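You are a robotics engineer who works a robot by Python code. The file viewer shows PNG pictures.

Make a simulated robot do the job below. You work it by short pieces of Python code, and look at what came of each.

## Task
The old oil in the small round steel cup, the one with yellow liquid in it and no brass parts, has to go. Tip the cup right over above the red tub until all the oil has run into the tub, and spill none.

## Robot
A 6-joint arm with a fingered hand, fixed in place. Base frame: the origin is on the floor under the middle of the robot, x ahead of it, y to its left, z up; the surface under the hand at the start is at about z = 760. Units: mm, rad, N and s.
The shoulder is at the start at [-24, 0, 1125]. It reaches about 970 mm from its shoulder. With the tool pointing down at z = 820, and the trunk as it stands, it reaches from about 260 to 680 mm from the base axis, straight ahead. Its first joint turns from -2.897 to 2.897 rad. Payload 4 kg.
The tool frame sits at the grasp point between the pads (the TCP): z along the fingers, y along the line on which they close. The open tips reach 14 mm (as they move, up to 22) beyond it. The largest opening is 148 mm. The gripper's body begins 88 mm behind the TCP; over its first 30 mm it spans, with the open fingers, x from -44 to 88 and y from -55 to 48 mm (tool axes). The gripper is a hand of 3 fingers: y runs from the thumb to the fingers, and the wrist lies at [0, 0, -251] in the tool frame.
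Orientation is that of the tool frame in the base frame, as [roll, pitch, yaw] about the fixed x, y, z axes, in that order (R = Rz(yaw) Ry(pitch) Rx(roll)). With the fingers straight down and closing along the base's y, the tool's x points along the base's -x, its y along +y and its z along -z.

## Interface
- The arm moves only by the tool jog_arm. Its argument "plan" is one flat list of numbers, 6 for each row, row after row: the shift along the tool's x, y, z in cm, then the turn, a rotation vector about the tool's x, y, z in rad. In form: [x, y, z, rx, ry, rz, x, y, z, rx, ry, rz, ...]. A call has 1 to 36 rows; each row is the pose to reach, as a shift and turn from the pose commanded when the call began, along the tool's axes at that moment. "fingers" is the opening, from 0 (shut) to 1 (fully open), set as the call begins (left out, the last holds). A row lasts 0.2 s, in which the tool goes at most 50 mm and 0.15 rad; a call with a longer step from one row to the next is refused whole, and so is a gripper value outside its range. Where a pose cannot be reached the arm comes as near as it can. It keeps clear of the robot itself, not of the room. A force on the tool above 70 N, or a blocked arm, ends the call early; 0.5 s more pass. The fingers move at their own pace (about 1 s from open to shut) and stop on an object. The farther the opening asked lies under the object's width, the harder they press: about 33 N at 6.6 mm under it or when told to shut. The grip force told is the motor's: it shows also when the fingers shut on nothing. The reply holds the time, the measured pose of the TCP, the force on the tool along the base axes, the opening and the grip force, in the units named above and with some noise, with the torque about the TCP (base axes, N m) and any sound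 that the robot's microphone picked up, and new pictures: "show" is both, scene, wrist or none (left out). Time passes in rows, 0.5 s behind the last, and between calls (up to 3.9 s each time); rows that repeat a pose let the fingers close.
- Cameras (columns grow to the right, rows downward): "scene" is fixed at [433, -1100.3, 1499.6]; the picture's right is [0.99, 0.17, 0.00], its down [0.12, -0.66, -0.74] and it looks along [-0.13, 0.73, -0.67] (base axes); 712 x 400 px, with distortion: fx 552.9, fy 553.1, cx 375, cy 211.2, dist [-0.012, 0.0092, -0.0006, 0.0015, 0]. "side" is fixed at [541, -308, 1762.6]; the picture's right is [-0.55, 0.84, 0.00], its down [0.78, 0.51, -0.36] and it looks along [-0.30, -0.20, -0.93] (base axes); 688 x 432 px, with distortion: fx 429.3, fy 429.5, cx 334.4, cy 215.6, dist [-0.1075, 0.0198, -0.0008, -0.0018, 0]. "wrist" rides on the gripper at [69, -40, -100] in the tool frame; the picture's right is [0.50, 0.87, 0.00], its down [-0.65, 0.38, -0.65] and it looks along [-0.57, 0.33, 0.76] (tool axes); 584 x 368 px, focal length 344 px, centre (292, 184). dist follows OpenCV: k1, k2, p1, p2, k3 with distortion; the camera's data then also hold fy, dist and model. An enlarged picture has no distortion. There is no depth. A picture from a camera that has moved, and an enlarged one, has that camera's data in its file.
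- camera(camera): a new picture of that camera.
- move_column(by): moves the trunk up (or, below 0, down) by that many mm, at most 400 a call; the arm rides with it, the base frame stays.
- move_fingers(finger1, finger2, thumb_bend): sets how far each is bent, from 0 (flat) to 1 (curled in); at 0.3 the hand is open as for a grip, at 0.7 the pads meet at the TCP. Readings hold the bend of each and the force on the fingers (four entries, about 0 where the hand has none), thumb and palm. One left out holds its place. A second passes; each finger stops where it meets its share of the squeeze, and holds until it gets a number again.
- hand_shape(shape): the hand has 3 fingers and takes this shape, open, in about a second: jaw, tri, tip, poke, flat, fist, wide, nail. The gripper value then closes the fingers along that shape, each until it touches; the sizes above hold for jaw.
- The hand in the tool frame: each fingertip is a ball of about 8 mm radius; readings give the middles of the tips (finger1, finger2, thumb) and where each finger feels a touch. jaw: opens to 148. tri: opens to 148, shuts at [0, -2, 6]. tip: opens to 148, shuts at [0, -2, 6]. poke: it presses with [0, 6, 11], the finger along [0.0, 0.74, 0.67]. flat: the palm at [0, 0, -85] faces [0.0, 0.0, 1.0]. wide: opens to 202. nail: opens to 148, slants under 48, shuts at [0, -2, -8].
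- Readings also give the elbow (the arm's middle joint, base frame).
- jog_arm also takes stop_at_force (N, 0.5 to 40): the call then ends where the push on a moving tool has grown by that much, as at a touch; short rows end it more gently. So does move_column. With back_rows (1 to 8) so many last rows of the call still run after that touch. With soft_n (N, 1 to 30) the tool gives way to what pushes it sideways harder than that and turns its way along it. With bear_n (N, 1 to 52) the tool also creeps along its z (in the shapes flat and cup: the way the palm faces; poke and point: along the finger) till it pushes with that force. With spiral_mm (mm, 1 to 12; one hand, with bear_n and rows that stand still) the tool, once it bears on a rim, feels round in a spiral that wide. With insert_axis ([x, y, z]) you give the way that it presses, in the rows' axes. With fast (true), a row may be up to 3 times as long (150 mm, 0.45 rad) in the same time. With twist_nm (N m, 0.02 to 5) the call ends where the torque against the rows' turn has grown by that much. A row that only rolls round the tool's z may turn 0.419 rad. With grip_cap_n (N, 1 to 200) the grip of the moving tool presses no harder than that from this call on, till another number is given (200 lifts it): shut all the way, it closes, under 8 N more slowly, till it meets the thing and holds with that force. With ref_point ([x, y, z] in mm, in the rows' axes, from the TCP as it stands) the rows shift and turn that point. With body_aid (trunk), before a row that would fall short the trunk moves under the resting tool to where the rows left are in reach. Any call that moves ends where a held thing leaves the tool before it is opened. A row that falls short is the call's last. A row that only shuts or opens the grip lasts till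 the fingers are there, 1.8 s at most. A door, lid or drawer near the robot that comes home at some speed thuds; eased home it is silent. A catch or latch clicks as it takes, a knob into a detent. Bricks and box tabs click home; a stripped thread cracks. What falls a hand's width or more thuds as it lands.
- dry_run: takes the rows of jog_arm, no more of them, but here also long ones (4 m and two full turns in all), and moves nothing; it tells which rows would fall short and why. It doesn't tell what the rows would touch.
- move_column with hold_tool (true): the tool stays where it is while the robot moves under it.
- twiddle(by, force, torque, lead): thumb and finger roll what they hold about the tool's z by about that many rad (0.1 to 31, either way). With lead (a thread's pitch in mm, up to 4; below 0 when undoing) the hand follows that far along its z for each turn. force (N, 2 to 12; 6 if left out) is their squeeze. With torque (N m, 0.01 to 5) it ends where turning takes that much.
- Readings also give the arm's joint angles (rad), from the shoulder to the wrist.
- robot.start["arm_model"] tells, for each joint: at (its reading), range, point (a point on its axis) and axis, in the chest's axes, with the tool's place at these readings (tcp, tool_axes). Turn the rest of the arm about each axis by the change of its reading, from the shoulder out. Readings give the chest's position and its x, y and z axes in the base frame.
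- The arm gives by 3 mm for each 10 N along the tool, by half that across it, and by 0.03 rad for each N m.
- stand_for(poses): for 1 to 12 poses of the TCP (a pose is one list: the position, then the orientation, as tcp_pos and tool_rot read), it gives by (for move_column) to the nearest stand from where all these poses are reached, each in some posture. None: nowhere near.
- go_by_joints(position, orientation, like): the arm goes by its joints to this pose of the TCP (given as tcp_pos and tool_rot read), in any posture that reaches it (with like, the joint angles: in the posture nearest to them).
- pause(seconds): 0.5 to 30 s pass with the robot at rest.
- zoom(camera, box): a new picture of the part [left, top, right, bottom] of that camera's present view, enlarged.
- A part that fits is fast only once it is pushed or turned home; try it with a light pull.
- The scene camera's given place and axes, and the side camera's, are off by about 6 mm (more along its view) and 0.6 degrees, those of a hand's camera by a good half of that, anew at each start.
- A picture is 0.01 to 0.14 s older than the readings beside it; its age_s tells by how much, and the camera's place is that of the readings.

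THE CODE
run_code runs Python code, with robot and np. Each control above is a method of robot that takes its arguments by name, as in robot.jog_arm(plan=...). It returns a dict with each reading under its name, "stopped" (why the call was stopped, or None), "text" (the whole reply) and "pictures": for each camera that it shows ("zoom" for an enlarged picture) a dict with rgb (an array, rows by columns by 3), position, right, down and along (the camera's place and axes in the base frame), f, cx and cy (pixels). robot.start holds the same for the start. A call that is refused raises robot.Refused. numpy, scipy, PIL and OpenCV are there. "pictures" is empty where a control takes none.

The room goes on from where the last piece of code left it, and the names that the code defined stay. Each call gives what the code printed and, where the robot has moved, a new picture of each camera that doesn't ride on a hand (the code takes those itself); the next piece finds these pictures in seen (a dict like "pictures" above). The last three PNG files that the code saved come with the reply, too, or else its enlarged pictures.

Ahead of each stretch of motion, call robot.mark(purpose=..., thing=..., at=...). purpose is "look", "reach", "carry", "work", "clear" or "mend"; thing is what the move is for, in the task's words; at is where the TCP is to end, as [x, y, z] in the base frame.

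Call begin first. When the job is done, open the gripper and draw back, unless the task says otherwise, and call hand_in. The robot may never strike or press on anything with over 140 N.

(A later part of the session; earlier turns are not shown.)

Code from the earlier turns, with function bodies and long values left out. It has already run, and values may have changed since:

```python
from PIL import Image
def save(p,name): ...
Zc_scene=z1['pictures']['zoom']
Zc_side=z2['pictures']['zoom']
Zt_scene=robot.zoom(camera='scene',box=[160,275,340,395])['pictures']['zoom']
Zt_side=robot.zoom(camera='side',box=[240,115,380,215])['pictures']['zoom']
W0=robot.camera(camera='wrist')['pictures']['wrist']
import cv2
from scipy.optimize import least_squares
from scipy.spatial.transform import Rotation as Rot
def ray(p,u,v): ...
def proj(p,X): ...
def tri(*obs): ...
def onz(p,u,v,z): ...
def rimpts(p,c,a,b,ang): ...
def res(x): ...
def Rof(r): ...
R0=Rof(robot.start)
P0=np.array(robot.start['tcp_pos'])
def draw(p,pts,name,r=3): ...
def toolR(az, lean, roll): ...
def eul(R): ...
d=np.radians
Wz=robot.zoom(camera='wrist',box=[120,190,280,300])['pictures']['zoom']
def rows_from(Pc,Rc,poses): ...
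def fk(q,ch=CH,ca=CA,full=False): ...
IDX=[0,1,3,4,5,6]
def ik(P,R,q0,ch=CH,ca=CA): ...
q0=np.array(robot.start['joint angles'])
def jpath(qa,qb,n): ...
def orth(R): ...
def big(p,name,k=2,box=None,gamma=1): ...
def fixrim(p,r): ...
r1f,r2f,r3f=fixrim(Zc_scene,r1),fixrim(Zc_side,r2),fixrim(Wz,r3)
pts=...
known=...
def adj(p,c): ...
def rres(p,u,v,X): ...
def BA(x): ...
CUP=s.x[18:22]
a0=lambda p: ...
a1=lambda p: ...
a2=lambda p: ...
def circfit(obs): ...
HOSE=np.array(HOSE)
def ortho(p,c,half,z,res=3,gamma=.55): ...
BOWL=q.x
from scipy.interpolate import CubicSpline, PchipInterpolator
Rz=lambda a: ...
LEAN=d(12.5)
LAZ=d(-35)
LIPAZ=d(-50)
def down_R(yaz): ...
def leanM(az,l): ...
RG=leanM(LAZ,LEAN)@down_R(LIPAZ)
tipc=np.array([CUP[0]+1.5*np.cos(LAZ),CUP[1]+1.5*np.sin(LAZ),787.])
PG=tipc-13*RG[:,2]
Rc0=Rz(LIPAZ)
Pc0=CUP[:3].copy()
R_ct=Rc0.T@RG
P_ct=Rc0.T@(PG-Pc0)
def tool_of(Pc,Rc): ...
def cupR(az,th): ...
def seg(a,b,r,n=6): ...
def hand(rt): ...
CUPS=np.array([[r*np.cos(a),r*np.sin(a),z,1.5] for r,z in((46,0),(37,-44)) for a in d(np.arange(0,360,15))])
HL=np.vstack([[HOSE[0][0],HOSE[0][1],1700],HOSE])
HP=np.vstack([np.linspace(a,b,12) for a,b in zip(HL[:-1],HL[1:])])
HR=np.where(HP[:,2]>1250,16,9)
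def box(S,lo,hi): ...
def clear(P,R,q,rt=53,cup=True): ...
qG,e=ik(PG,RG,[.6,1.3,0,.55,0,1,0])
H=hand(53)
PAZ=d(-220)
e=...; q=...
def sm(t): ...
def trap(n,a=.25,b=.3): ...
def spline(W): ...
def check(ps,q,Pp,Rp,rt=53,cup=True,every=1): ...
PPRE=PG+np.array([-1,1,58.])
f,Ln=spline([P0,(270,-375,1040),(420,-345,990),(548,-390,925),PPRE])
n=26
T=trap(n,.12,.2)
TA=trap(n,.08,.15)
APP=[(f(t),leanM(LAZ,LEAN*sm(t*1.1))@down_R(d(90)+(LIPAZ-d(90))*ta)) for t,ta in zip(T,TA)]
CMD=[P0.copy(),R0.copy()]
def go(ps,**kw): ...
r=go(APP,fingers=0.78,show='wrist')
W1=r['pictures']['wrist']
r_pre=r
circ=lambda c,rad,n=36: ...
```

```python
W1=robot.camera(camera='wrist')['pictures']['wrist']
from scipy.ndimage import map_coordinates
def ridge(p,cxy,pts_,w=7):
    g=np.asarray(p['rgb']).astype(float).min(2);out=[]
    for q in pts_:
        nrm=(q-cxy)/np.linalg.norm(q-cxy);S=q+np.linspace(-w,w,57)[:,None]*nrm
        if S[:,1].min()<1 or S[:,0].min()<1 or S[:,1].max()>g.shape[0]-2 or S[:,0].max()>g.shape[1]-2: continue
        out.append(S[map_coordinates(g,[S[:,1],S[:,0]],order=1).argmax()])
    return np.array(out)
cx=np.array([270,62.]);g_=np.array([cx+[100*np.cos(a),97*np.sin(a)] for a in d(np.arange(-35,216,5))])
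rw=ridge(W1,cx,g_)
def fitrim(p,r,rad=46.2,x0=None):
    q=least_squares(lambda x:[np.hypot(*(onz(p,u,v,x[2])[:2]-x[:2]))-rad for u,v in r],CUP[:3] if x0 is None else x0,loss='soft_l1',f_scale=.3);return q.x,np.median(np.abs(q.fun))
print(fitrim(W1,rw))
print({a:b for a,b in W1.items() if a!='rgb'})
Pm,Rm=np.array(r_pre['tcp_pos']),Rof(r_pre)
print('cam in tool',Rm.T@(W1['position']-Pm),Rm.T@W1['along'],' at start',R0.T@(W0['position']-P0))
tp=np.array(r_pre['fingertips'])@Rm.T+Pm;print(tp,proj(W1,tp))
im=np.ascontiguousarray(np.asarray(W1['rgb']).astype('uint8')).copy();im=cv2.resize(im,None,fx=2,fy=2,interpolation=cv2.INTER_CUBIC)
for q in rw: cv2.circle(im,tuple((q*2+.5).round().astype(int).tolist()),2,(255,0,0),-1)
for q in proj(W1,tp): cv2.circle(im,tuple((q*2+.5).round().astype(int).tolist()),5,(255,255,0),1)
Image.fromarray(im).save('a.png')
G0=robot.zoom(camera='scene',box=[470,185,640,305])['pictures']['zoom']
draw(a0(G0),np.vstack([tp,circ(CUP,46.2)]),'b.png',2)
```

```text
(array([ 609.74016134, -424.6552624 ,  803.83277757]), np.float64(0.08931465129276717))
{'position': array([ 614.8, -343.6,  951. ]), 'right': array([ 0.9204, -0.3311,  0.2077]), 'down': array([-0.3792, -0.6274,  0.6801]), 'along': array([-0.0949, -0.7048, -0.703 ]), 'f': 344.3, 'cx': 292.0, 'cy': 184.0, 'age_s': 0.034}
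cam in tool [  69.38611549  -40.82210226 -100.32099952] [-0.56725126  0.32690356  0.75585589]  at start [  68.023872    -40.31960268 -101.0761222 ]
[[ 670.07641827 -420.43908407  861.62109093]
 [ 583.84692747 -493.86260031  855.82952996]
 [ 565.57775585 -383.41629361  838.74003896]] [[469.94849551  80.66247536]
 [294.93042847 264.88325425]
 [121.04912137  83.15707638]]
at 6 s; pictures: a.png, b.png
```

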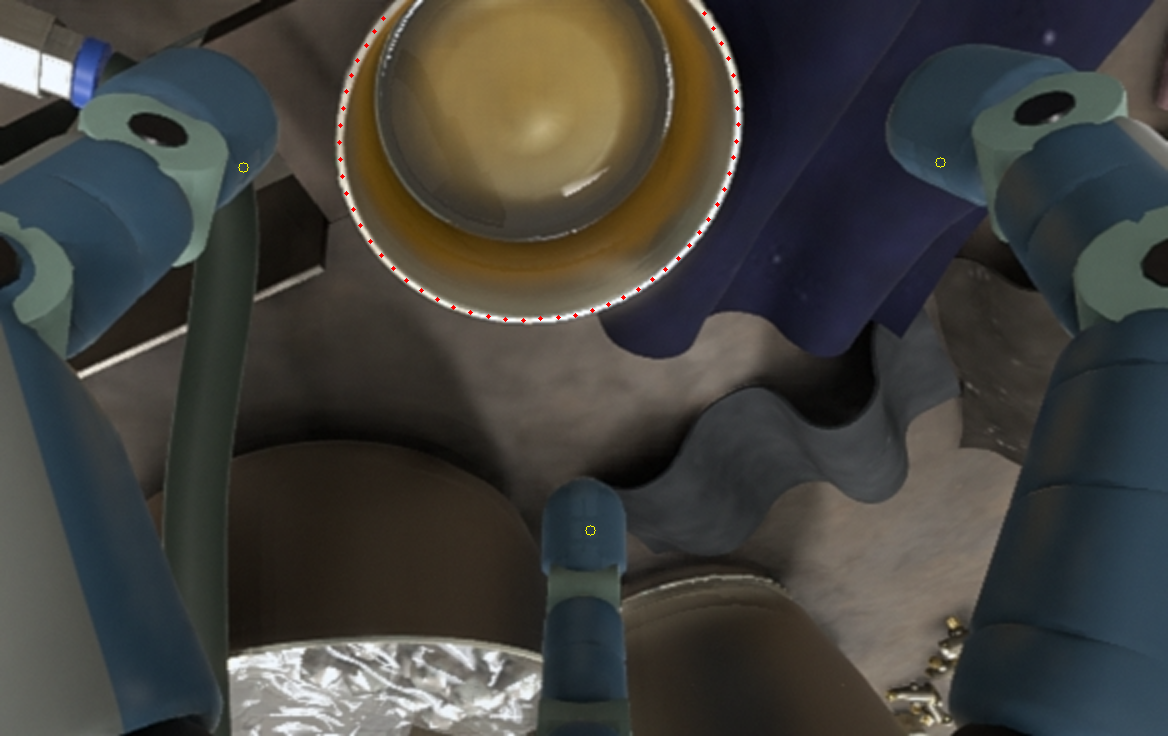

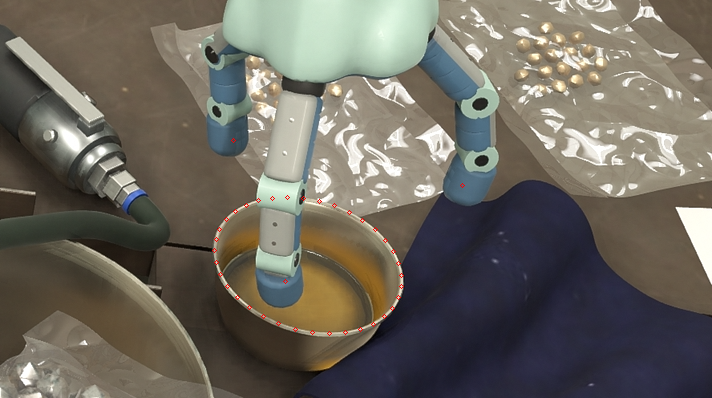

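```python
def adjw(p,c,Rt): return adj(p,np.r_[Rt@c[:3],Rt@c[3:]])
def camadj(C,c,p): return adj(p,C[c]) if c<2 else adjw(p,C[2],R0 if c==2 else Rm)
pts2={k:list(v) for k,v in pts.items()}
pts2['lipend'].append((3,W1,161.5,134))
pts2['ring']=[(0,Zc_scene,127,113),(1,Zc_side,531,104),(2,Wz,374,128),(3,W1,45,36)]
known2=known+[(0,G0,227,139,tp[2]),(0,G0,466,186,tp[0]),(0,G0,281,288,tp[1]),(3,W1,292,262,tp[1])]
names=list(pts2)
def BA2(x):
    C=x[:18].reshape(3,6);X=x[22:].reshape(-1,3);cup=x[18:22];o=[]
    for i,(sp,sr) in enumerate([(4.5,d(.45)),(4.5,d(.45)),(2.5,d(.27))]): o+=list(C[i,:3]/sp)+list(C[i,3:]/sr)
    for n,Xi in zip(names,X):
        for c,p,u,v in pts2[n]: o+=list(rres(camadj(C,c,p),u,v,Xi)/(1.5 if n=='ring' else .8))
    for c,p,u,v,Xi in known2: o+=list(rres(camadj(C,c,p),u,v,Xi)/2.)
    for c,p,r in((0,Zc_scene,r1f),(1,Zc_side,r2f),(2,Wz,r3f),(3,W1,rw)):
        pa=camadj(C,c,p);P=np.array([onz(pa,u,v,cup[2]) for u,v in r[::2]]);o+=list((np.hypot(P[:,0]-cup[0],P[:,1]-cup[1])-cup[3])/1.)
    return np.array(o)
x0=np.r_[np.zeros(18),609,-430,805,46,np.concatenate([tri(*[o[1:] for o in pts2[n]])[0] for n in names])]
s2=least_squares(BA2,x0,x_scale=np.r_[np.tile([1,1,1,.002,.002,.002],3),np.ones(len(x0)-18)])
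C2=s2.x[:18].reshape(3,6);print(C2[:,:3].round(1),np.degrees(C2[:,3:]).round(2));CUP2=s2.x[18:22];print('cup',CUP2,np.sqrt(np.diag(np.linalg.inv(s2.jac.T@s2.jac)))[18:22],s2.cost)
for n in names: print(n,tri(*[(camadj(C2,c,p),u,v) for c,p,u,v in pts2[n]]))
print('seam',tri((camadj(C2,0,Zc_scene),167,171),(camadj(C2,1,Zc_side),504,123)))
for a,b in [((277,50),(447,200)),((466,84),(362,331)),((385,320),(182,224)),((166,280),(280,100))]:
    print(tri((camadj(C2,0,Zt_scene),*a),(camadj(C2,1,Zt_side),*b)))
print('cup seen by wrist',fitrim(camadj(C2,3,W1),rw,CUP2[3]))
```

```text
[[ 2.6  4.8 -5.9]
 [ 1.8 -0.1  5.3]
 [-2.5  2.5 -0.4]] [[ 0.06 -0.66  0.01]
 [ 0.33  0.13  0.26]
 [-0.06  0.02 -0.17]]
cup [ 609.5423995  -428.77320922  803.98258887   46.42277369] [0.70330532 0.69774411 1.17709383 0.15559266] 17.342454847895702
brushtip (array([ 462.38607595, -126.34355018,  765.31859122]), [0.5, 0.3, 0.4])
brushend (array([355.81072984,  74.16028109, 760.49679605]), [0.2, 0.2, 0.2])
ferrule (array([433.63043006, -72.90243958, 765.63714159]), [0.2, 0.2, 0.2])
tooltip (array([ 375.8664191 , -205.12751921,  780.27867891]), [0.4, 0.3, 0.3])
sdtip (array([  95.61072975, -461.79484704,  768.55778983]), [0.3, 0.3])
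valveA (array([ 228.67269564, -542.3738585 ,  786.05730293]), [0.2, 0.3, 0.1])
valveAend (array([ 209.06695347, -505.71454971,  769.38945256]), [0.2, 0.2, 0.3])
corner (array([  81.36252858, -441.45710936,  783.69088297]), [0.0, 0.0])
lipend (array([ 539.70986446, -440.31476961,  783.26759684]), [0.2, 0.7, 0.4, 0.8])
ring (array([ 525.45624886, -377.87468985,  780.90873756]), [0.7, 0.3, 1.3, 1.0])
seam (array([ 542.00585162, -385.73303811,  759.33718013]), [2.5, 2.5])
(array([ 115.92870799, -586.73145119,  816.69902428]), [1.2, 1.2])
(array([ 207.83294793, -583.39116096,  807.33905081]), [0.4, 0.4])
(array([ 209.99345036, -709.88369592,  806.06769866]), [1.0, 1.0])
(array([ 111.82237404, -709.48771299,  808.58429958]), [1.4, 1.4])
cup seen by wrist (array([ 609.5677191 , -428.67196513,  804.01734858]), np.float64(0.0904382593554729))
at 6 s; pictures: none, as the robot has not moved
```

```python
C=C2;a0=lambda p:adj(p,C2[0]);a1=lambda p:adj(p,C2[1])
CUP_old=CUP.copy();CUP=CUP2.copy()
tipc=np.array([CUP[0]+1.0*np.cos(LAZ),CUP[1]+1.0*np.sin(LAZ),785.5]);PG=tipc-6*RG[:,2];print(PG)
DES=[]
for t in trap(8,.2,.35):
    P=PPRE+(PG-PPRE)*t;P[:2]=PPRE[:2]+(PG-PPRE)[:2]*sm(t*2.2);DES.append((P,RG))
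DES[-1]=(PG,RG)
dr=robot.dry_run(plan=rows_from(*CMD,DES));print(dr['text'])
if dr['text'].startswith('every row'):
    robot.mark(purpose='reach',thing='small round steel cup with the old oil',at=PG.round().tolist())
    r=go(DES,stop_at_force=8,show='wrist')
    W2=r['pictures']['wrist'];draw(adjw(W2,C2[2],Rof(r)),circ(CUP,46.4),'a.png',1)
    G1=robot.zoom(camera='scene',box=[480,210,620,310])['pictures']['zoom'];save(G1,'b.png')
```

```text
[ 609.29776983 -428.60191769  791.35777604]
every row is in reach
fingertips at the last pose, as now bent (base frame): [[675.0, -418.0, 797.0], [589.0, -491.0, 790.0], [571.0, -381.0, 773.0]]
t: 8.8
tcp_pos: [611.0, -429.4, 792.5]
tool_rot: [2.933, -0.056, 0.703]
force: [0.0, 0.0, 0.4]
wrist_torque: [0.05, 0.01, -0.04]
grip_width: 113.6
gripper_force: 0.0
shape: jaw
bend: [0.39, 0.39, 0.4]
finger forces: [0.0, 0.0, 0.0, 0.1, 0.1, 0.0]
fingertips: [[56.8, 33.1, 6.1], [-56.6, 33.5, 5.5], [-0.2, -64.7, 5.5]]
joint angles: [0.588, 1.361, 0.0, 0.461, 0.079, 0.991, 0.262]
elbow: [291.2, -210.0, 1124.3]
joints allow a turn about the tool's z of: [2.618, -3.142]
trunk travel left (down, up): [-275.0, 42.0]
chest position: [-54.8, 0.6, 1129.7]
chest axes: [[0.9912, 0.0, -0.1322], [0.0, 1.0, 0.0001], [0.1322, -0.0001, 0.9912]]
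err [ 1.7 -0.8  1.1] [ 0.002 -0.     0.001]
at 9 s; pictures: scene, side, a.png, b.png
```

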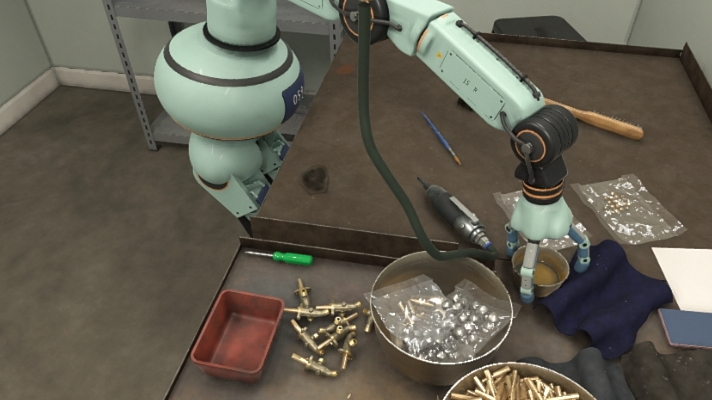

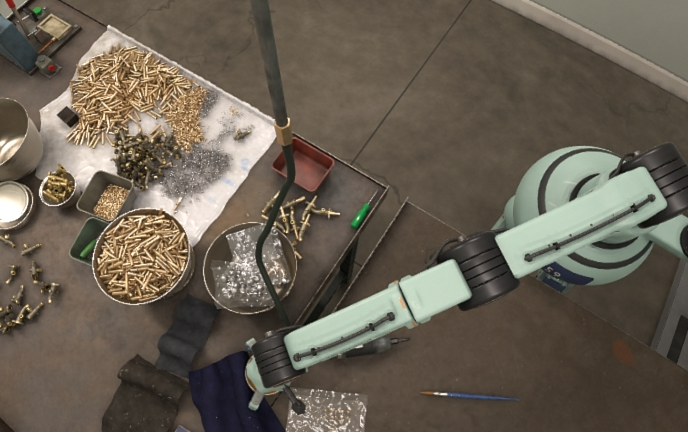

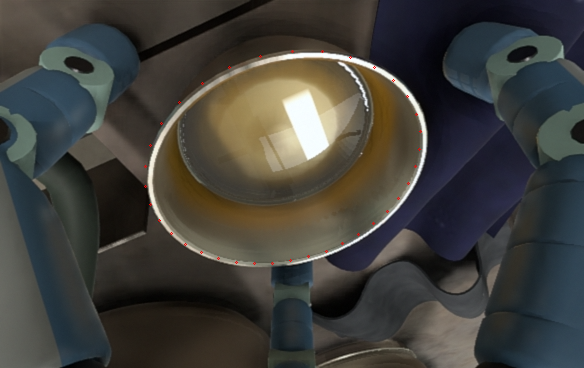

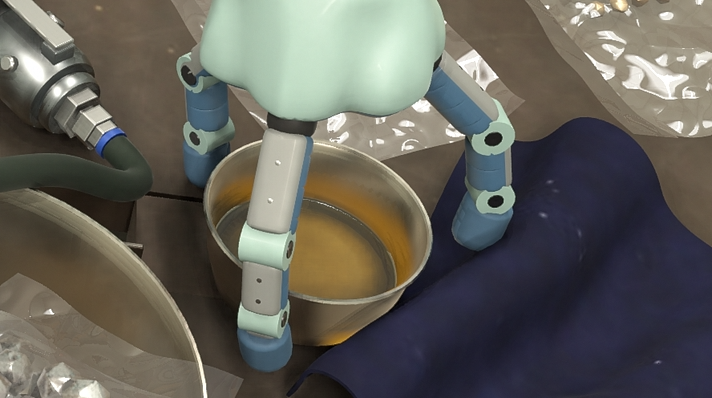

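```python
r=go([(PG,RG)]*2,fingers=0.0,grip_cap_n=16,show='wrist')
r_g=r;W3=r['pictures']['wrist'];draw(adjw(W3,C2[2],Rof(r)),circ(CUP,46.4),'a.png',1)
G1=robot.zoom(camera='scene',box=[480,210,620,310])['pictures']['zoom'];draw(a0(G1),circ(CUP,46.4),'b.png',1)
```

```text
t: 11.2
tcp_pos: [611.0, -429.4, 792.0]
tool_rot: [2.933, -0.056, 0.703]
force: [-0.7, 0.0, -0.5]
mean force: [0.0, -0.12, -0.18]
wrist_torque: [0.0, 0.01, -0.02]
grip_width: 79.7
gripper_force: 15.9
shape: jaw
bend: [0.52, 0.51, 0.46]
finger forces: [11.0, 11.3, 0.0, 0.1, 12.9, 0.0]
fingertips: [[36.7, 20.5, 5.4], [-37.4, 22.0, 5.1], [-0.1, -52.9, 5.1]]
touch: [[31.2, 18.3, 3.2], [-32.5, 18.4, 4.5], [-0.3, -47.3, 5.8]]
joint angles: [0.588, 1.363, 0.0, 0.463, 0.079, 0.991, 0.262]
elbow: [291.2, -210.0, 1124.3]
joints allow a turn about the tool's z of: [2.618, -3.142]
trunk travel left (down, up): [-275.0, 42.0]
chest position: [-54.7, 0.6, 1129.7]
chest axes: [[0.9912, 0.0, -0.1323], [0.0, 1.0, 0.0001], [0.1323, -0.0001, 0.9912]]
err [ 1.7 -0.8  0.6] [ 0.002 -0.     0.001]
at 11 s; pictures: scene, side, a.png, b.png
```

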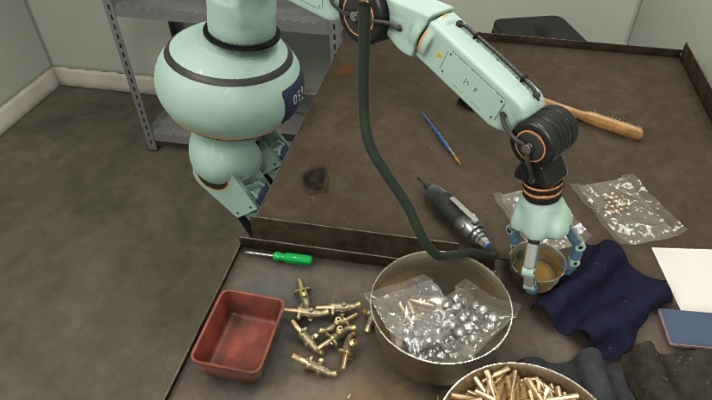

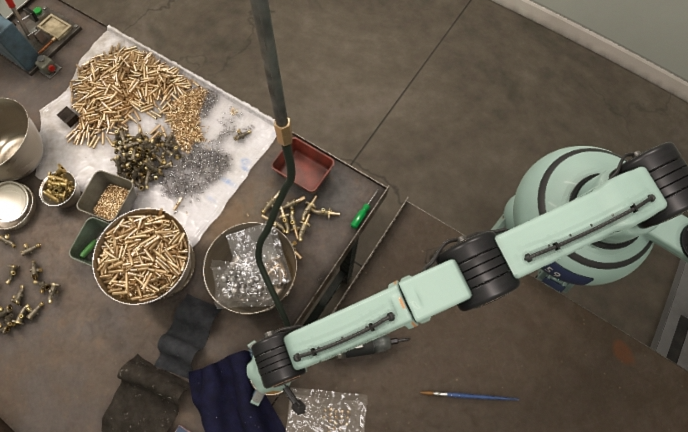

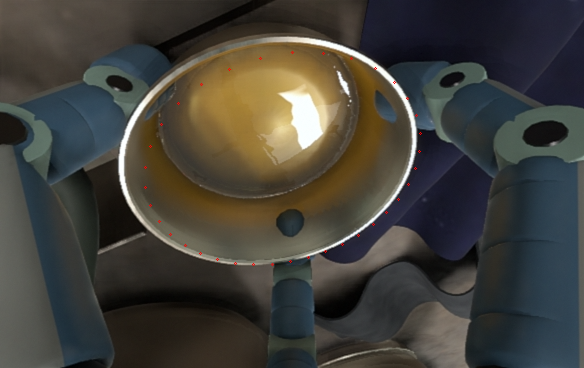

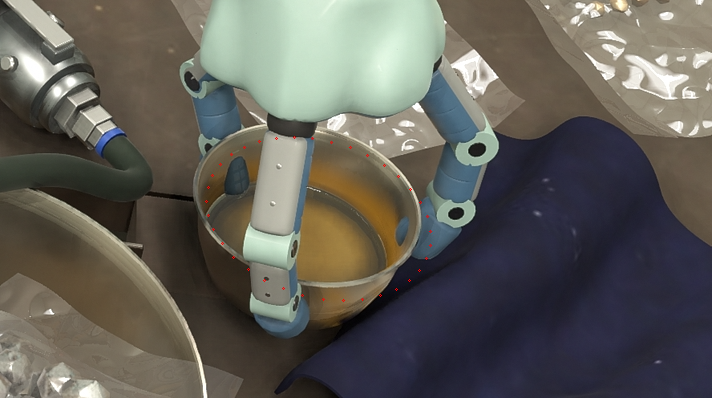

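```python
def ell(cx,cy,a,b,an,n=72):
    t=np.linspace(0,2*np.pi,n,endpoint=False);c,s_=np.cos(an),np.sin(an)
    return np.c_[a*np.cos(t),b*np.sin(t)]@np.array([[c,s_],[-s_,c]])+[cx,cy]
def ell_from(ptsl):
    (cx,cy),(a,b),an=cv2.fitEllipse(np.array(ptsl,'float32'));return np.array([cx,cy]),ell(cx,cy,a/2,b/2,d(an))
def fitpose(obs,Pg,ng):
    u=np.cross(ng,[.3,.9,.1]);u/=np.linalg.norm(u);v=np.cross(ng,u)
    def nn(x): n=ng+x[3]*u+x[4]*v;return n/np.linalg.norm(n)
    def f(x):
        n=nn(x);o=[]
        a=np.cross(n,u);a/=np.linalg.norm(a);b=np.cross(n,a);t=np.linspace(0,2*np.pi,721)
        Q=x[:3]+46.4*(np.cos(t)[:,None]*a+np.sin(t)[:,None]*b)
        for p,r,w in obs:
            U=proj(p,Q);D=np.linalg.norm(U[None,:-1]-r[:,None],axis=2);k=D.argmin(1);tg=U[k+1]-U[k];tg/=np.linalg.norm(tg,axis=1)[:,None]
            e=r-U[k];o+=list(w*(e[:,0]*tg[:,1]-e[:,1]*tg[:,0]))
        return o
    q=least_squares(f,np.r_[Pg,0,0],loss='soft_l1',x_scale=[1,1,1,.02,.02],diff_step=None);return q.x[:3],nn(q.x),np.median(np.abs(q.fun))
Rm3=Rof(r_g);Pm3=np.array(r_g['tcp_pos'])
c_,e_=ell_from([(121,165),(150,95),(210,52),(280,39),(350,52),(400,92),(415,140),(390,205),(330,248),(250,264),(170,246),(135,212)])
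rw3=ridge(W3,c_,e_,6)
c2,e2=ell_from([(194,185),(215,143),(255,127),(330,133),(390,165),(421,215),(405,260),(350,286),(310,286),(230,250),(203,218)])
rs3=ridge(G1,c2,e2,4);rs3=rs3[(rs3[:,0]<238)|(rs3[:,0]>318)]
W3a=adjw(W3,C2[2],Rm3)
for obs in ([(W3a,rw3,1)],[(W3a,rw3,1),(a0(G1),rs3,.7)]):
    Pc,nc,e=fitpose(obs,CUP[:3]+[-4,4,2],np.array([0,0,1.]));print(Pc.round(1),nc.round(3),np.degrees(np.arccos(nc[2])).round(1),e,'tool',(Rm3.T@(Pc-Pm3)).round(1),(Rm3.T@nc).round(3))
tc=np.array(r_g['touch'])@Rm3.T+Pm3;tt=np.array(r_g['fingertips'])@Rm3.T+Pm3
for X in (tc,tt):
    h=(X-Pc)@nc;print('below rim',h.round(1),'radius',np.linalg.norm(X-Pc-h[:,None]*nc,axis=1).round(1))
```

```text
[ 606.2 -422.9  805.9] [-0.027  0.009  1.   ] 1.6 0.35269090662278535 tool [  1.4  -5.  -15.2] [ 0.041  0.183 -0.982]
[ 606.  -422.9  805.7] [-0.031  0.011  0.999] 1.9 0.6482909955014452 tool [  1.1  -5.2 -15.1] [ 0.04   0.179 -0.983]
below rim [-12.5 -16.3 -28.1] radius [40.4 42.5 37.7]
below rim [-14.1 -16.5 -28.4] radius [46.3 48.6 43.3]
at 11 s; pictures: none, as the robot has not moved
```

```python
def set_cup(pt,nt):
    global R_ct,P_ct
    nt=np.array(nt)/np.linalg.norm(nt);x=np.array([0,1.,0]);x=x-nt*(x@nt);x/=np.linalg.norm(x)
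    R_tc=np.stack([x,np.cross(nt,x),nt],1);R_ct=R_tc.T;P_ct=-R_ct@np.array(pt)
set_cup([1.3,-5.1,-15.2],[0.04,0.181,-0.983])
def cup_of(P,R):
    Rc=R@R_ct.T;return P-Rc@P_ct,Rc
Pc1,Rc1=cup_of(PG,RG);AZ0=np.arctan2(Rc1[1,0],Rc1[0,0]);print(Pc1,np.degrees(AZ0))
PL=PG+np.array([-12,10,70.])
LIFT=[(PG+np.array([-12*t*t,10*t*t,70*t]),RG) for t in trap(8,.4,.35)];LIFT[-1]=(PL,RG)
qn=check(LIFT,np.array(r_g['joint angles']),PG,RG,46,True,2)
robot.mark(purpose='carry',thing='small round steel cup with the old oil',at=PL.round().tolist())
r=go(LIFT,show='wrist');r_l=r
def cup_in_hand(r,W,name=None):
    Rm_,Pm_=Rof(r),np.array(r['tcp_pos']);Wa=adjw(W,C2[2],Rm_)
    rr=ridge(W,c_,e_,7);Pc,Rc=cup_of(Pm_,Rm_);Pc,nc,e=fitpose([(Wa,rr,1)],Pc,Rc[:,2])
    print('cup',Pc.round(1),'tilt',np.degrees(np.arccos(nc[2])).round(1),'fit',round(e,2),'tool',(Rm_.T@(Pc-Pm_)).round(1),(Rm_.T@nc).round(3))
    return Rm_.T@(Pc-Pm_),Rm_.T@nc
W4=r['pictures']['wrist'];ch=cup_in_hand(r,W4);save(W4,'a.png')
```

```text
[ 604.40961723 -422.03487084  805.20407013] -50.17456765266814
0 [ 609. -429.  793.] step 1 0.0 [0.59 1.35 0.48 0.08 0.98 0.26] dq 0.02 0.0 {'hose': 22, 'tub': 367, 'lip': 21, 'table': -4, 'bowl': 56}
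2 [ 608. -428.  811.] step 12 0.0 [0.59 1.3  0.54 0.08 0.97 0.26] dq 0.04 0.0 {'hose': 25, 'tub': 370, 'lip': 25, 'table': 14, 'bowl': 56}
4 [ 604. -424.  839.] step 14 0.0 [0.59 1.2  0.66 0.08 0.95 0.25] dq 0.06 0.0 {'hose': 27, 'tub': 371, 'lip': 30, 'table': 41, 'bowl': 56}
6 [ 598. -419.  860.] step 8 0.0 [0.59 1.13 0.76 0.08 0.93 0.25] dq 0.04 0.0 {'hose': 33, 'tub': 370, 'lip': 43, 'table': 62, 'bowl': 57}
7 [ 597. -419.  861.] step 2 0.0 [0.59 1.12 0.76 0.08 0.93 0.25] dq 0.01 0.0 {'hose': 33, 'tub': 370, 'lip': 44, 'table': 64, 'bowl': 57}
t: 13.4
tcp_pos: [599.3, -420.6, 860.8]
tool_rot: [2.933, -0.056, 0.703]
force: [0.0, -0.2, -1.1]
wrist_torque: [-0.01, -0.02, -0.01]
grip_width: 74.0
gripper_force: 15.3
shape: jaw
bend: [0.54, 0.53, 0.47]
finger forces: [13.7, 13.9, 0.1, 0.1, 16.0, 0.1]
fingertips: [[33.4, 20.4, 4.5], [-33.9, 20.1, 5.2], [0.3, -49.7, 5.7]]
touch: [[29.3, 17.1, 4.1], [-29.3, 17.3, 3.2], [0.4, -45.1, 4.5]]
joint angles: [0.593, 1.129, 0.0, 0.749, 0.084, 0.937, 0.25]
elbow: [284.5, -197.8, 1210.9]
joints allow a turn about the tool's z of: [2.618, -3.142]
trunk travel left (down, up): [-275.0, 42.0]
chest position: [-54.7, 0.7, 1129.7]
chest axes: [[0.9912, 0.0, -0.1323], [0.0, 1.0, 0.0], [0.1323, 0.0, 0.9912]]
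err [ 2.  -2.  -0.6] [ 0.002 -0.     0.001]
cup [ 594.5 -413.4  878.8] tilt 3.3 fit 1.87 tool [  2.   -4.7 -19.3] [ 0.022  0.161 -0.987]
at 14 s; pictures: scene, side, a.png
```

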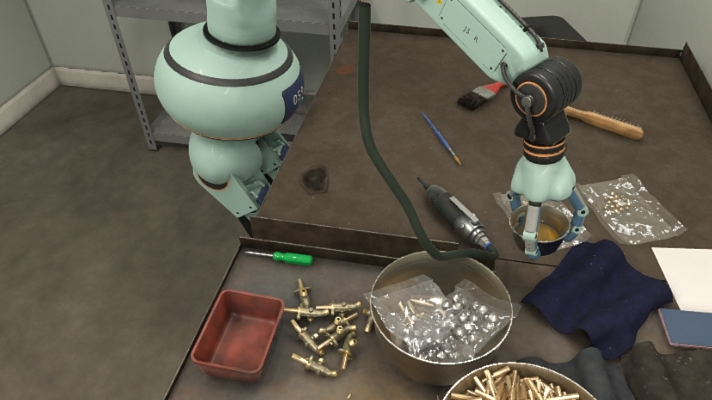

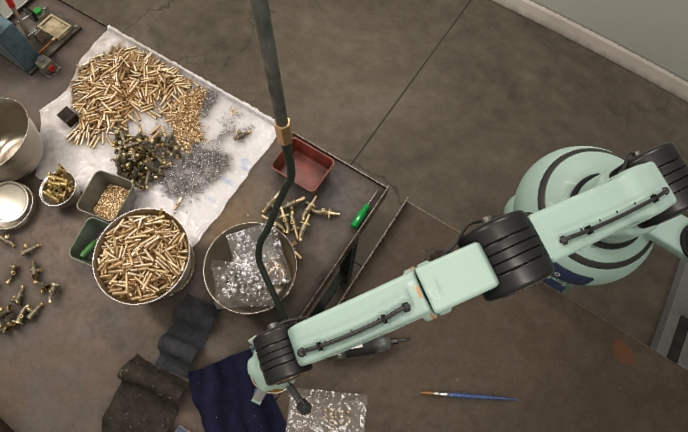

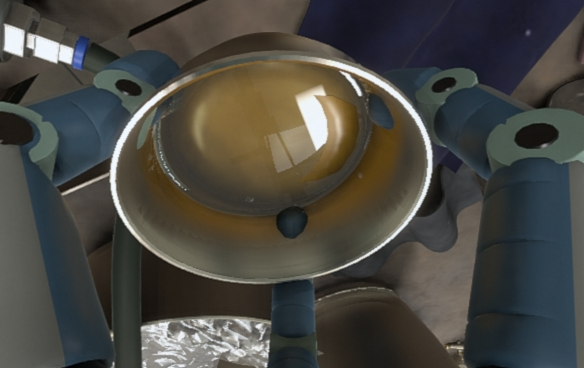

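```python
c_,e_=ell_from([(113,180),(135,115),(190,72),(270,55),(350,65),(405,100),(431,160),(410,220),(350,265),(275,281),(190,266),(130,225)])
def cup_in_hand(r,W,w=7):
    global c_,e_
    Rm_,Pm_=Rof(r),np.array(r['tcp_pos']);Wa=adjw(W,C2[2],Rm_)
    for k in range(2):
        rr=fixrim(W,ridge(W,c_,e_,w));c_,e_=ell_from(rr)
    Pc,Rc=cup_of(Pm_,Rm_);Pc,nc,e=fitpose([(Wa,rr,1)],Pc,Rc[:,2])
    print('cup',Pc.round(1),'tilt',np.degrees(np.arccos(nc[2])).round(1),'fit',round(e,2),'tool',(Rm_.T@(Pc-Pm_)).round(1),(Rm_.T@nc).round(3),'ell',c_.round(1))
    return Rm_.T@(Pc-Pm_),Rm_.T@nc
ch=cup_in_hand(r_l,W4)
for i in range(2):
    cr=robot.camera(camera='wrist');W5=cr['pictures']['wrist'];print(cr['text'],[k for k in cr]);ch=cup_in_hand(r_l,W5)
G2=robot.zoom(camera='scene',box=[485,175,605,265])['pictures']['zoom'];big(G2,'b.png',2,gamma=.7);big(W5,'a.png',2,gamma=.8)
pt,nt=ch
for X in (np.array(r_l['touch']),np.array(r_l['fingertips'])):
    h=(X-pt)@nt;print('below rim',h.round(1),'radius',np.linalg.norm(X-pt-h[:,None]*nt,axis=1).round(1))
```

```text
cup [ 593.9 -413.3  884.4] tilt 6.2 fit 0.17 tool [  1.9  -4.  -24.9] [-0.001  0.116 -0.993] ell [270.6 169.2]
taken ['stopped', 'text', 'taken', 'pictures']
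cup [ 593.9 -413.6  884.4] tilt 6.1 fit 0.22 tool [  1.7  -3.7 -24.9] [-0.001  0.118 -0.993] ell [270.8 169.2]
taken ['stopped', 'text', 'taken', 'pictures']
cup [ 593.9 -413.5  884.5] tilt 6.2 fit 0.23 tool [  1.8  -3.8 -24.9] [-0.002  0.118 -0.993] ell [270.7 169.1]
below rim [-26.4 -25.4 -34.1] radius [36.6 39.5 37.6]
below rim [-26.4 -27.  -35.8] radius [41.9 45.  42. ]
at 15 s; pictures: b.png, a.png
```

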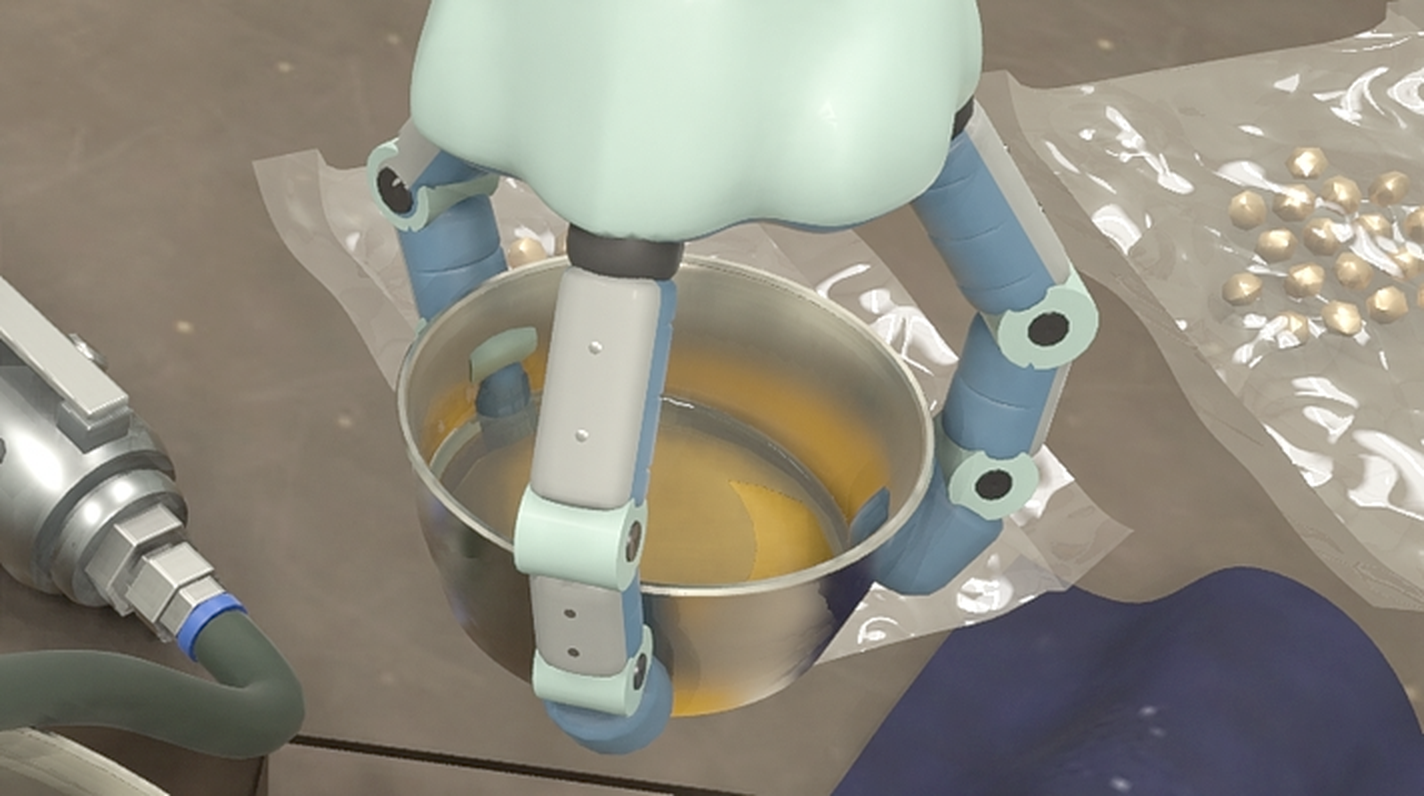

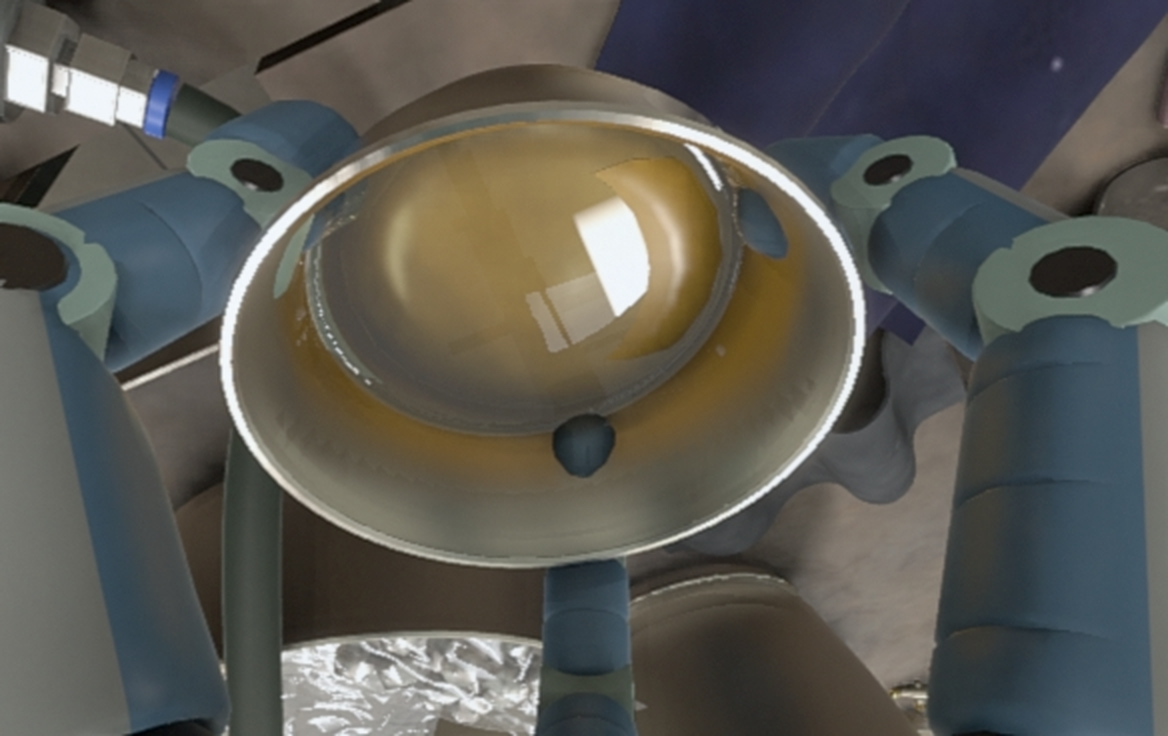

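```python
set_cup([1.8,-3.8,-24.9],[-0.001,0.118,-0.993])
Rl,Pl=Rof(r_l),np.array(r_l['tcp_pos']);Wa=adjw(W5,C2[2],Rl)
er=np.array([np.cos(d(30)),np.sin(d(30)),0]);el=np.array([np.sin(d(30)),-np.cos(d(30)),0])
for u,v in ((536,135),(444,84)):
    o,dd=ray(Wa,u,v);o=Rl.T@(o-Pl);dd=Rl.T@dd;X=o+dd*(12-o@el)/(dd@el);print('knuckle r,z',X@er,X[2])
def hand(rt):
    k=(rt-41)/41;S=[]
    ch=[(44,-86,13),(65+3*k,-43-2*k,14),(55+25*k,-9-3*k,13),(rt,5.5,11)]
    for az in (30,150,270):
        e=np.array([np.cos(d(az)),np.sin(d(az))])
        for (ra,za,w),(rb,zb,w2) in zip(ch[:-1],ch[1:]): S+=seg([*(ra*e),za],[*(rb*e),zb],min(w,w2) if zb>0 else max(w,w2),4)
    for z in (-98,-112,-126):
        for az in range(0,360,30): S.append([39*np.cos(d(az)),39*np.sin(d(az)),z,13])
    S+=seg([0,0,-160],[0,0,-200],42,3)+[[0,0,-251,55],[72,-42,-108,23]]
    return np.array(S,float)
for h in (-40,-30,-25,-20,-15):
  for th,lz in [(120,870),(125,880),(130,890),(135,895)]:
    Rc=cupR(d(h-180),d(th));L=np.array([158,-648,lz]);P,R=tool_of(L-46*Rc[:,0],Rc)
    q,e=ik(P,R,[1.46,1.45,0,1.47,2.56,1.98,.28]);print(h,th,lz,q[IDX].round(2),round(e,3),clear(P,R,q,42))
```

```text
knuckle r,z 62.45060473478471 -45.63996927377776
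knuckle r,z 55.183475257224075 -15.580277851802109
-40 120 870 [1.47 1.42 1.46 2.48 1.87 0.28] 0.0 {'hose': 209, 'tub': 10, 'lip': 29, 'table': 53, 'bowl': 139}
-40 125 880 [1.46 1.45 1.42 2.52 1.95 0.29] 0.0 {'hose': 206, 'tub': 11, 'lip': 28, 'table': 48, 'bowl': 142}
-40 130 890 [1.45 1.48 1.37 2.56 2.01 0.31] 0.0 {'hose': 204, 'tub': 10, 'lip': 23, 'table': 40, 'bowl': 145}
-40 135 895 [1.44 1.52 1.31 2.61 2.08 0.34] 0.0 {'hose': 204, 'tub': 5, 'lip': 14, 'table': 29, 'bowl': 148}
-30 120 870 [1.52 1.46 1.32 2.3  1.87 0.38] 0.0 {'hose': 210, 'tub': 13, 'lip': 30, 'table': 55, 'bowl': 145}
-30 125 880 [1.51 1.49 1.28 2.35 1.94 0.4 ] 0.0 {'hose': 209, 'tub': 15, 'lip': 31, 'table': 56, 'bowl': 148}
-30 130 890 [1.5  1.52 1.24 2.4  2.   0.42] 0.0 {'hose': 206, 'tub': 15, 'lip': 32, 'table': 52, 'bowl': 152}
-30 135 895 [1.48 1.56 1.17 2.46 2.06 0.45] 0.0 {'hose': 207, 'tub': 10, 'lip': 25, 'table': 43, 'bowl': 154}
-25 120 870 [1.54 1.49 1.23 2.22 1.87 0.45] 0.0 {'hose': 212, 'tub': 15, 'lip': 31, 'table': 55, 'bowl': 149}
-25 125 880 [1.53 1.52 1.2  2.27 1.94 0.46] 0.0 {'hose': 210, 'tub': 17, 'lip': 32, 'table': 56, 'bowl': 152}
-25 130 890 [1.51 1.55 1.15 2.33 2.   0.49] 0.0 {'hose': 208, 'tub': 18, 'lip': 33, 'table': 56, 'bowl': 155}
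-25 135 895 [1.5  1.59 1.09 2.4  2.06 0.52] 0.0 {'hose': 209, 'tub': 13, 'lip': 28, 'table': 47, 'bowl': 158}
-20 120 870 [1.55 1.53 1.14 2.15 1.87 0.52] 0.0 {'hose': 213, 'tub': 16, 'lip': 32, 'table': 56, 'bowl': 153}
-20 125 880 [1.54 1.55 1.1  2.21 1.94 0.54] 0.0 {'hose': 211, 'tub': 18, 'lip': 33, 'table': 57, 'bowl': 156}
-20 130 890 [1.53 1.58 1.06 2.27 2.   0.56] 0.0 {'hose': 210, 'tub': 19, 'lip': 33, 'table': 58, 'bowl': 159}
-20 135 895 [1.51 1.63 0.99 2.35 2.05 0.6 ] 0.0 {'hose': 211, 'tub': 15, 'lip': 30, 'table': 51, 'bowl': 162}
-15 120 870 [1.56 1.57 1.02 2.09 1.88 0.6 ] 0.0 {'hose': 215, 'tub': 17, 'lip': 33, 'table': 57, 'bowl': 155}
-15 125 880 [1.55 1.6  0.98 2.15 1.94 0.62] 0.0 {'hose': 213, 'tub': 19, 'lip': 33, 'table': 57, 'bowl': 160}
-15 130 890 [1.54 1.63 0.94 2.22 2.   0.65] 0.0 {'hose': 212, 'tub': 21, 'lip': 34, 'table': 58, 'bowl': 163}
-15 135 895 [1.52 1.67 0.87 2.3  2.05 0.69] 0.0 {'hose': 213, 'tub': 17, 'lip': 30, 'table': 53, 'bowl': 166}
at 15 s; pictures: none, as the robot has not moved
```

```python
PAZ=d(-208)
LZ=PchipInterpolator([15,20,37,55,80,100,112,126],[880,876,864,855,847,850,861,882]);LX=PchipInterpolator([15,37,80,126],[167,167,163,158]);LY=PchipInterpolator([15,37,80,126],[-652,-652,-650,-648])
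def pourpose(th):
    Rc=cupR(PAZ,d(th));L=np.array([LX(th),LY(th),LZ(th)]);return tool_of(L-46.4*Rc[:,0],Rc)
PcS,RcS=cup_of(*CMD);azS=np.arctan2(RcS[1,0],RcS[0,0]);tiltS=Rot.from_matrix(RcS@Rz(azS).T).as_rotvec()
PcE,RcE=cup_of(*pourpose(20))
fC,Ln=spline([PcS,(520,-366,910),(400,-335,921),(272,-365,921),(187,-460,915),(178,-570,905),PcE]);print(Ln,PcS,PcE,np.degrees(azS))
n=36;T=trap(n,.17,.22);TA=trap(n,.15,.25)
CAR=[]
for t,ta in zip(T,TA):
    Rc=Rot.from_rotvec(tiltS*(1-sm(t/.25))).as_matrix()@cupR(azS+(PAZ-azS)*ta,d(20)*np.clip((t-.72)/.28,0,1)**1.5)
    CAR.append(tool_of(fC(t),Rc))
CAR[-1]=pourpose(20)
qe=check(CAR,np.array(r_l['joint angles']),*CMD,42,True,3)
TH=PchipInterpolator([0,1,5,21,28,34,36],[20,21,33,66,94,122,126])(np.arange(1,37));print(TH.round())
POUR=[pourpose(t) for t in TH]
check(POUR,qe,*CAR[-1],42,True,3)
print(robot.dry_run(plan=rows_from(*CMD,CAR))['text'])
print(robot.dry_run(plan=rows_from(*CMD,CAR[2::3]+POUR[1::2]))['text'])
```

```text
696.6758632831163 [ 591.88158793 -411.48629951  884.97393474] [ 205.49804926 -672.46977589  891.86973465] -49.951415149153426
0 [ 597. -418.  862.] step 1 0.003 [0.59 1.12 0.77 0.08 0.93 0.25] dq 0.02 0.0 {'hose': 39, 'tub': 365, 'lip': 52, 'table': 72, 'bowl': 54}
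3 [ 575. -404.  870.] step 15 0.069 [0.59 1.01 0.97 0.07 0.85 0.39] dq 0.1 0.0 {'hose': 35, 'tub': 346, 'lip': 56, 'table': 81, 'bowl': 51}
6 [ 516. -371.  887.] step 25 0.099 [0.58 0.83 1.28 0.01 0.78 0.71] dq 0.11 0.0 {'hose': 51, 'tub': 310, 'lip': 76, 'table': 100, 'bowl': 67}
9 [ 445. -347.  895.] step 25 0.096 [ 0.6   0.69  1.55 -0.04  0.73  1.  ] dq 0.09 0.0 {'hose': 85, 'tub': 277, 'lip': 86, 'table': 110, 'bowl': 103}
12 [ 372. -341.  897.] step 25 0.096 [ 0.67  0.58  1.78 -0.05  0.64  1.24] dq 0.07 0.0 {'hose': 111, 'tub': 254, 'lip': 88, 'table': 112, 'bowl': 100}
15 [ 300. -354.  897.] step 24 0.096 [ 0.78  0.52  1.92 -0.04  0.58  1.41] dq 0.05 0.0 {'hose': 140, 'tub': 216, 'lip': 88, 'table': 112, 'bowl': 110}
18 [ 236. -388.  896.] step 24 0.096 [ 0.92  0.52  1.95 -0.02  0.58  1.53] dq 0.05 0.0 {'hose': 113, 'tub': 156, 'lip': 86, 'table': 111, 'bowl': 135}
21 [ 190. -441.  892.] step 24 0.096 [ 1.07  0.59  1.85 -0.    0.64  1.66] dq 0.05 0.0 {'hose': 87, 'tub': 108, 'lip': 82, 'table': 107, 'bowl': 141}
24 [ 169. -507.  887.] step 23 0.097 [1.17 0.72 1.63 0.03 0.77 1.82] dq 0.09 0.0 {'hose': 70, 'tub': 60, 'lip': 81, 'table': 101, 'bowl': 121}
27 [ 176. -577.  879.] step 24 0.104 [1.24 0.88 1.34 0.17 0.88 1.95] dq 0.1 0.0 {'hose': 93, 'tub': 37, 'lip': 88, 'table': 91, 'bowl': 101}
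30 [ 196. -640.  871.] step 19 0.077 [1.28 1.02 1.1  0.31 0.92 2.07] dq 0.07 0.0 {'hose': 119, 'tub': 25, 'lip': 93, 'table': 79, 'bowl': 99}
33 [ 207. -669.  867.] step 6 0.024 [1.29 1.08 0.99 0.37 0.91 2.13] dq 0.02 0.0 {'hose': 126, 'tub': 19, 'lip': 92, 'table': 73, 'bowl': 106}
35 [ 208. -672.  867.] step 0 0.002 [1.29 1.09 0.98 0.37 0.91 2.14] dq 0.0 0.0 {'hose': 127, 'tub': 19, 'lip': 93, 'table': 73, 'bowl': 106}
[ 21.  23.  26.  30.  33.  35.  38.  40.  42.  44.  45.  47.  49.  51.
  52.  54.  56.  58.  61.  63.  66.  69.  73.  77.  81.  85.  90.  94.
  99. 104. 109. 114. 119. 122. 124. 126.]
0 [ 208. -672.  867.] step 0 0.017 [1.3  1.08 1.   0.4  0.89 2.11] dq 0.02 0.0 {'hose': 130, 'tub': 19, 'lip': 92, 'table': 73, 'bowl': 105}
3 [ 209. -672.  867.] step 0 0.062 [1.34 1.03 1.16 0.65 0.75 1.87] dq 0.11 0.0 {'hose': 155, 'tub': 16, 'lip': 90, 'table': 70, 'bowl': 104}
6 [ 209. -672.  869.] step 1 0.039 [1.37 1.01 1.27 0.93 0.68 1.59] dq 0.08 0.0 {'hose': 177, 'tub': 16, 'lip': 88, 'table': 70, 'bowl': 104}
9 [ 208. -672.  870.] step 1 0.033 [1.4  1.   1.33 1.15 0.68 1.36] dq 0.07 0.0 {'hose': 187, 'tub': 16, 'lip': 87, 'table': 70, 'bowl': 105}
12 [ 207. -671.  872.] step 1 0.03 [1.42 1.   1.39 1.34 0.7  1.17] dq 0.06 0.0 {'hose': 191, 'tub': 17, 'lip': 86, 'table': 71, 'bowl': 107}
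15 [ 205. -670.  873.] step 1 0.033 [1.44 1.01 1.43 1.51 0.76 0.99] dq 0.06 0.0 {'hose': 194, 'tub': 18, 'lip': 83, 'table': 72, 'bowl': 110}
18 [ 202. -669.  875.] step 1 0.04 [1.46 1.03 1.47 1.68 0.84 0.82] dq 0.06 0.0 {'hose': 196, 'tub': 20, 'lip': 80, 'table': 74, 'bowl': 112}
21 [ 198. -666.  878.] step 2 0.054 [1.49 1.08 1.5  1.83 0.98 0.65] dq 0.05 0.0 {'hose': 197, 'tub': 23, 'lip': 73, 'table': 77, 'bowl': 117}
24 [ 191. -663.  882.] step 4 0.073 [1.52 1.16 1.51 1.97 1.19 0.51] dq 0.08 0.0 {'hose': 201, 'tub': 27, 'lip': 66, 'table': 81, 'bowl': 125}
27 [ 181. -658.  890.] step 4 0.076 [1.54 1.26 1.47 2.07 1.44 0.42] dq 0.08 0.0 {'hose': 205, 'tub': 27, 'lip': 54, 'table': 79, 'bowl': 134}
30 [ 169. -652.  903.] step 8 0.093 [1.54 1.39 1.37 2.18 1.7  0.39] dq 0.09 0.0 {'hose': 210, 'tub': 17, 'lip': 38, 'table': 63, 'bowl': 141}
33 [ 159. -646.  922.] step 6 0.058 [1.52 1.48 1.27 2.29 1.89 0.41] dq 0.05 0.0 {'hose': 209, 'tub': 16, 'lip': 32, 'table': 57, 'bowl': 148}
35 [ 156. -645.  928.] step 3 0.029 [1.52 1.51 1.24 2.33 1.95 0.43] dq 0.02 0.0 {'hose': 209, 'tub': 17, 'lip': 32, 'table': 57, 'bowl': 151}
every row is in reach
fingertips at the last pose, as now bent (base frame): [[177.0, -693.0, 858.0], [208.0, -634.0, 858.0], [253.0, -696.0, 873.0]]
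every row is in reach
fingertips at the last pose, as now bent (base frame): [[153.0, -681.0, 914.0], [185.0, -622.0, 913.0], [139.0, -637.0, 975.0]]
at 15 s; pictures: scene, side
```

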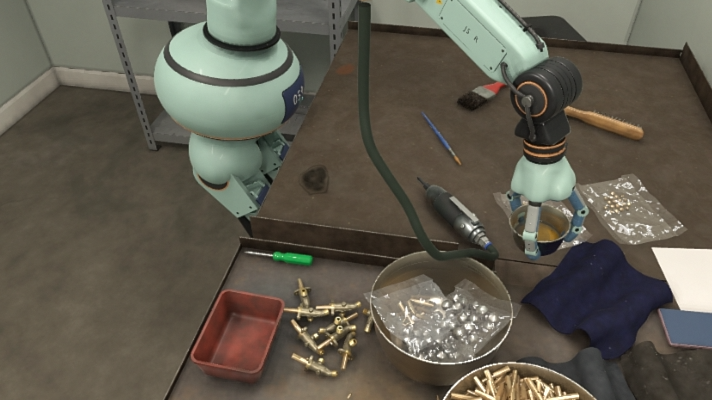

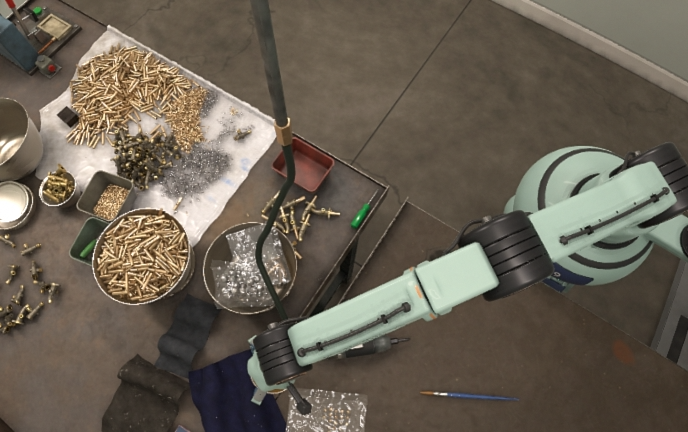

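```python
robot.mark(purpose='carry',thing='small round steel cup with the old oil, to above the red tub',at=CAR[-1][0].round().tolist())
r=go(CAR,show='wrist');r_c=r
W6=r['pictures']['wrist'];ch=cup_in_hand(r,W6);save(W6,'a.png')
Pc,Rc=cup_of(np.array(r['tcp_pos']),Rof(r));Lp=Pc+46.4*Rc[:,0];print('lip',Lp)
T0=robot.zoom(camera='scene',box=[150,230,370,395])['pictures']['zoom'];draw(a0(T0),[Lp,[Lp[0],Lp[1],812],[Lp[0],Lp[1],764]],'b.png',3)
T1=robot.zoom(camera='side',box=[225,105,385,215])['pictures']['zoom'];draw(a1(T1),[Lp,[Lp[0],Lp[1],812],[Lp[0],Lp[1],764]],'c.png',3)
```

```text
t: 22.6
tcp_pos: [210.0, -671.4, 868.3]
tool_rot: [-2.91, -0.001, -2.059]
force: [0.6, -0.1, -1.7]
wrist_torque: [-0.03, 0.02, 0.01]
grip_width: 73.1
gripper_force: 15.8
shape: jaw
bend: [0.54, 0.53, 0.47]
finger forces: [13.8, 14.3, 0.0, 0.0, 16.1, 0.0]
fingertips: [[33.4, 20.4, 4.5], [-33.9, 20.1, 5.2], [0.3, -49.7, 5.7]]
touch: [[29.1, 18.1, 4.6], [-29.5, 18.5, 3.0], [0.0, -44.9, 4.4]]
joint angles: [1.293, 1.08, 0.0, 0.99, 0.372, 0.901, 2.136]
elbow: [86.2, -336.5, 1253.3]
joints allow a turn about the tool's z of: [0.873, -5.061]
trunk travel left (down, up): [-275.0, 42.0]
chest position: [-54.7, 0.6, 1129.7]
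chest axes: [[0.9912, 0.0, -0.1323], [0.0, 1.0, 0.0001], [0.1323, -0.0001, 0.9912]]
err [1.9 0.4 1.5] [ 0.001  0.002 -0.001]
cup [ 206.5 -670.4  893.6] tilt 20.9 fit 0.34 tool [  0.8  -2.4 -25.4] [ 0.003  0.134 -0.991] ell [270.5 168.2]
lip [ 168.87959223 -651.59557109  877.50444969]
at 23 s; pictures: scene, side, a.png, b.png, c.png
```

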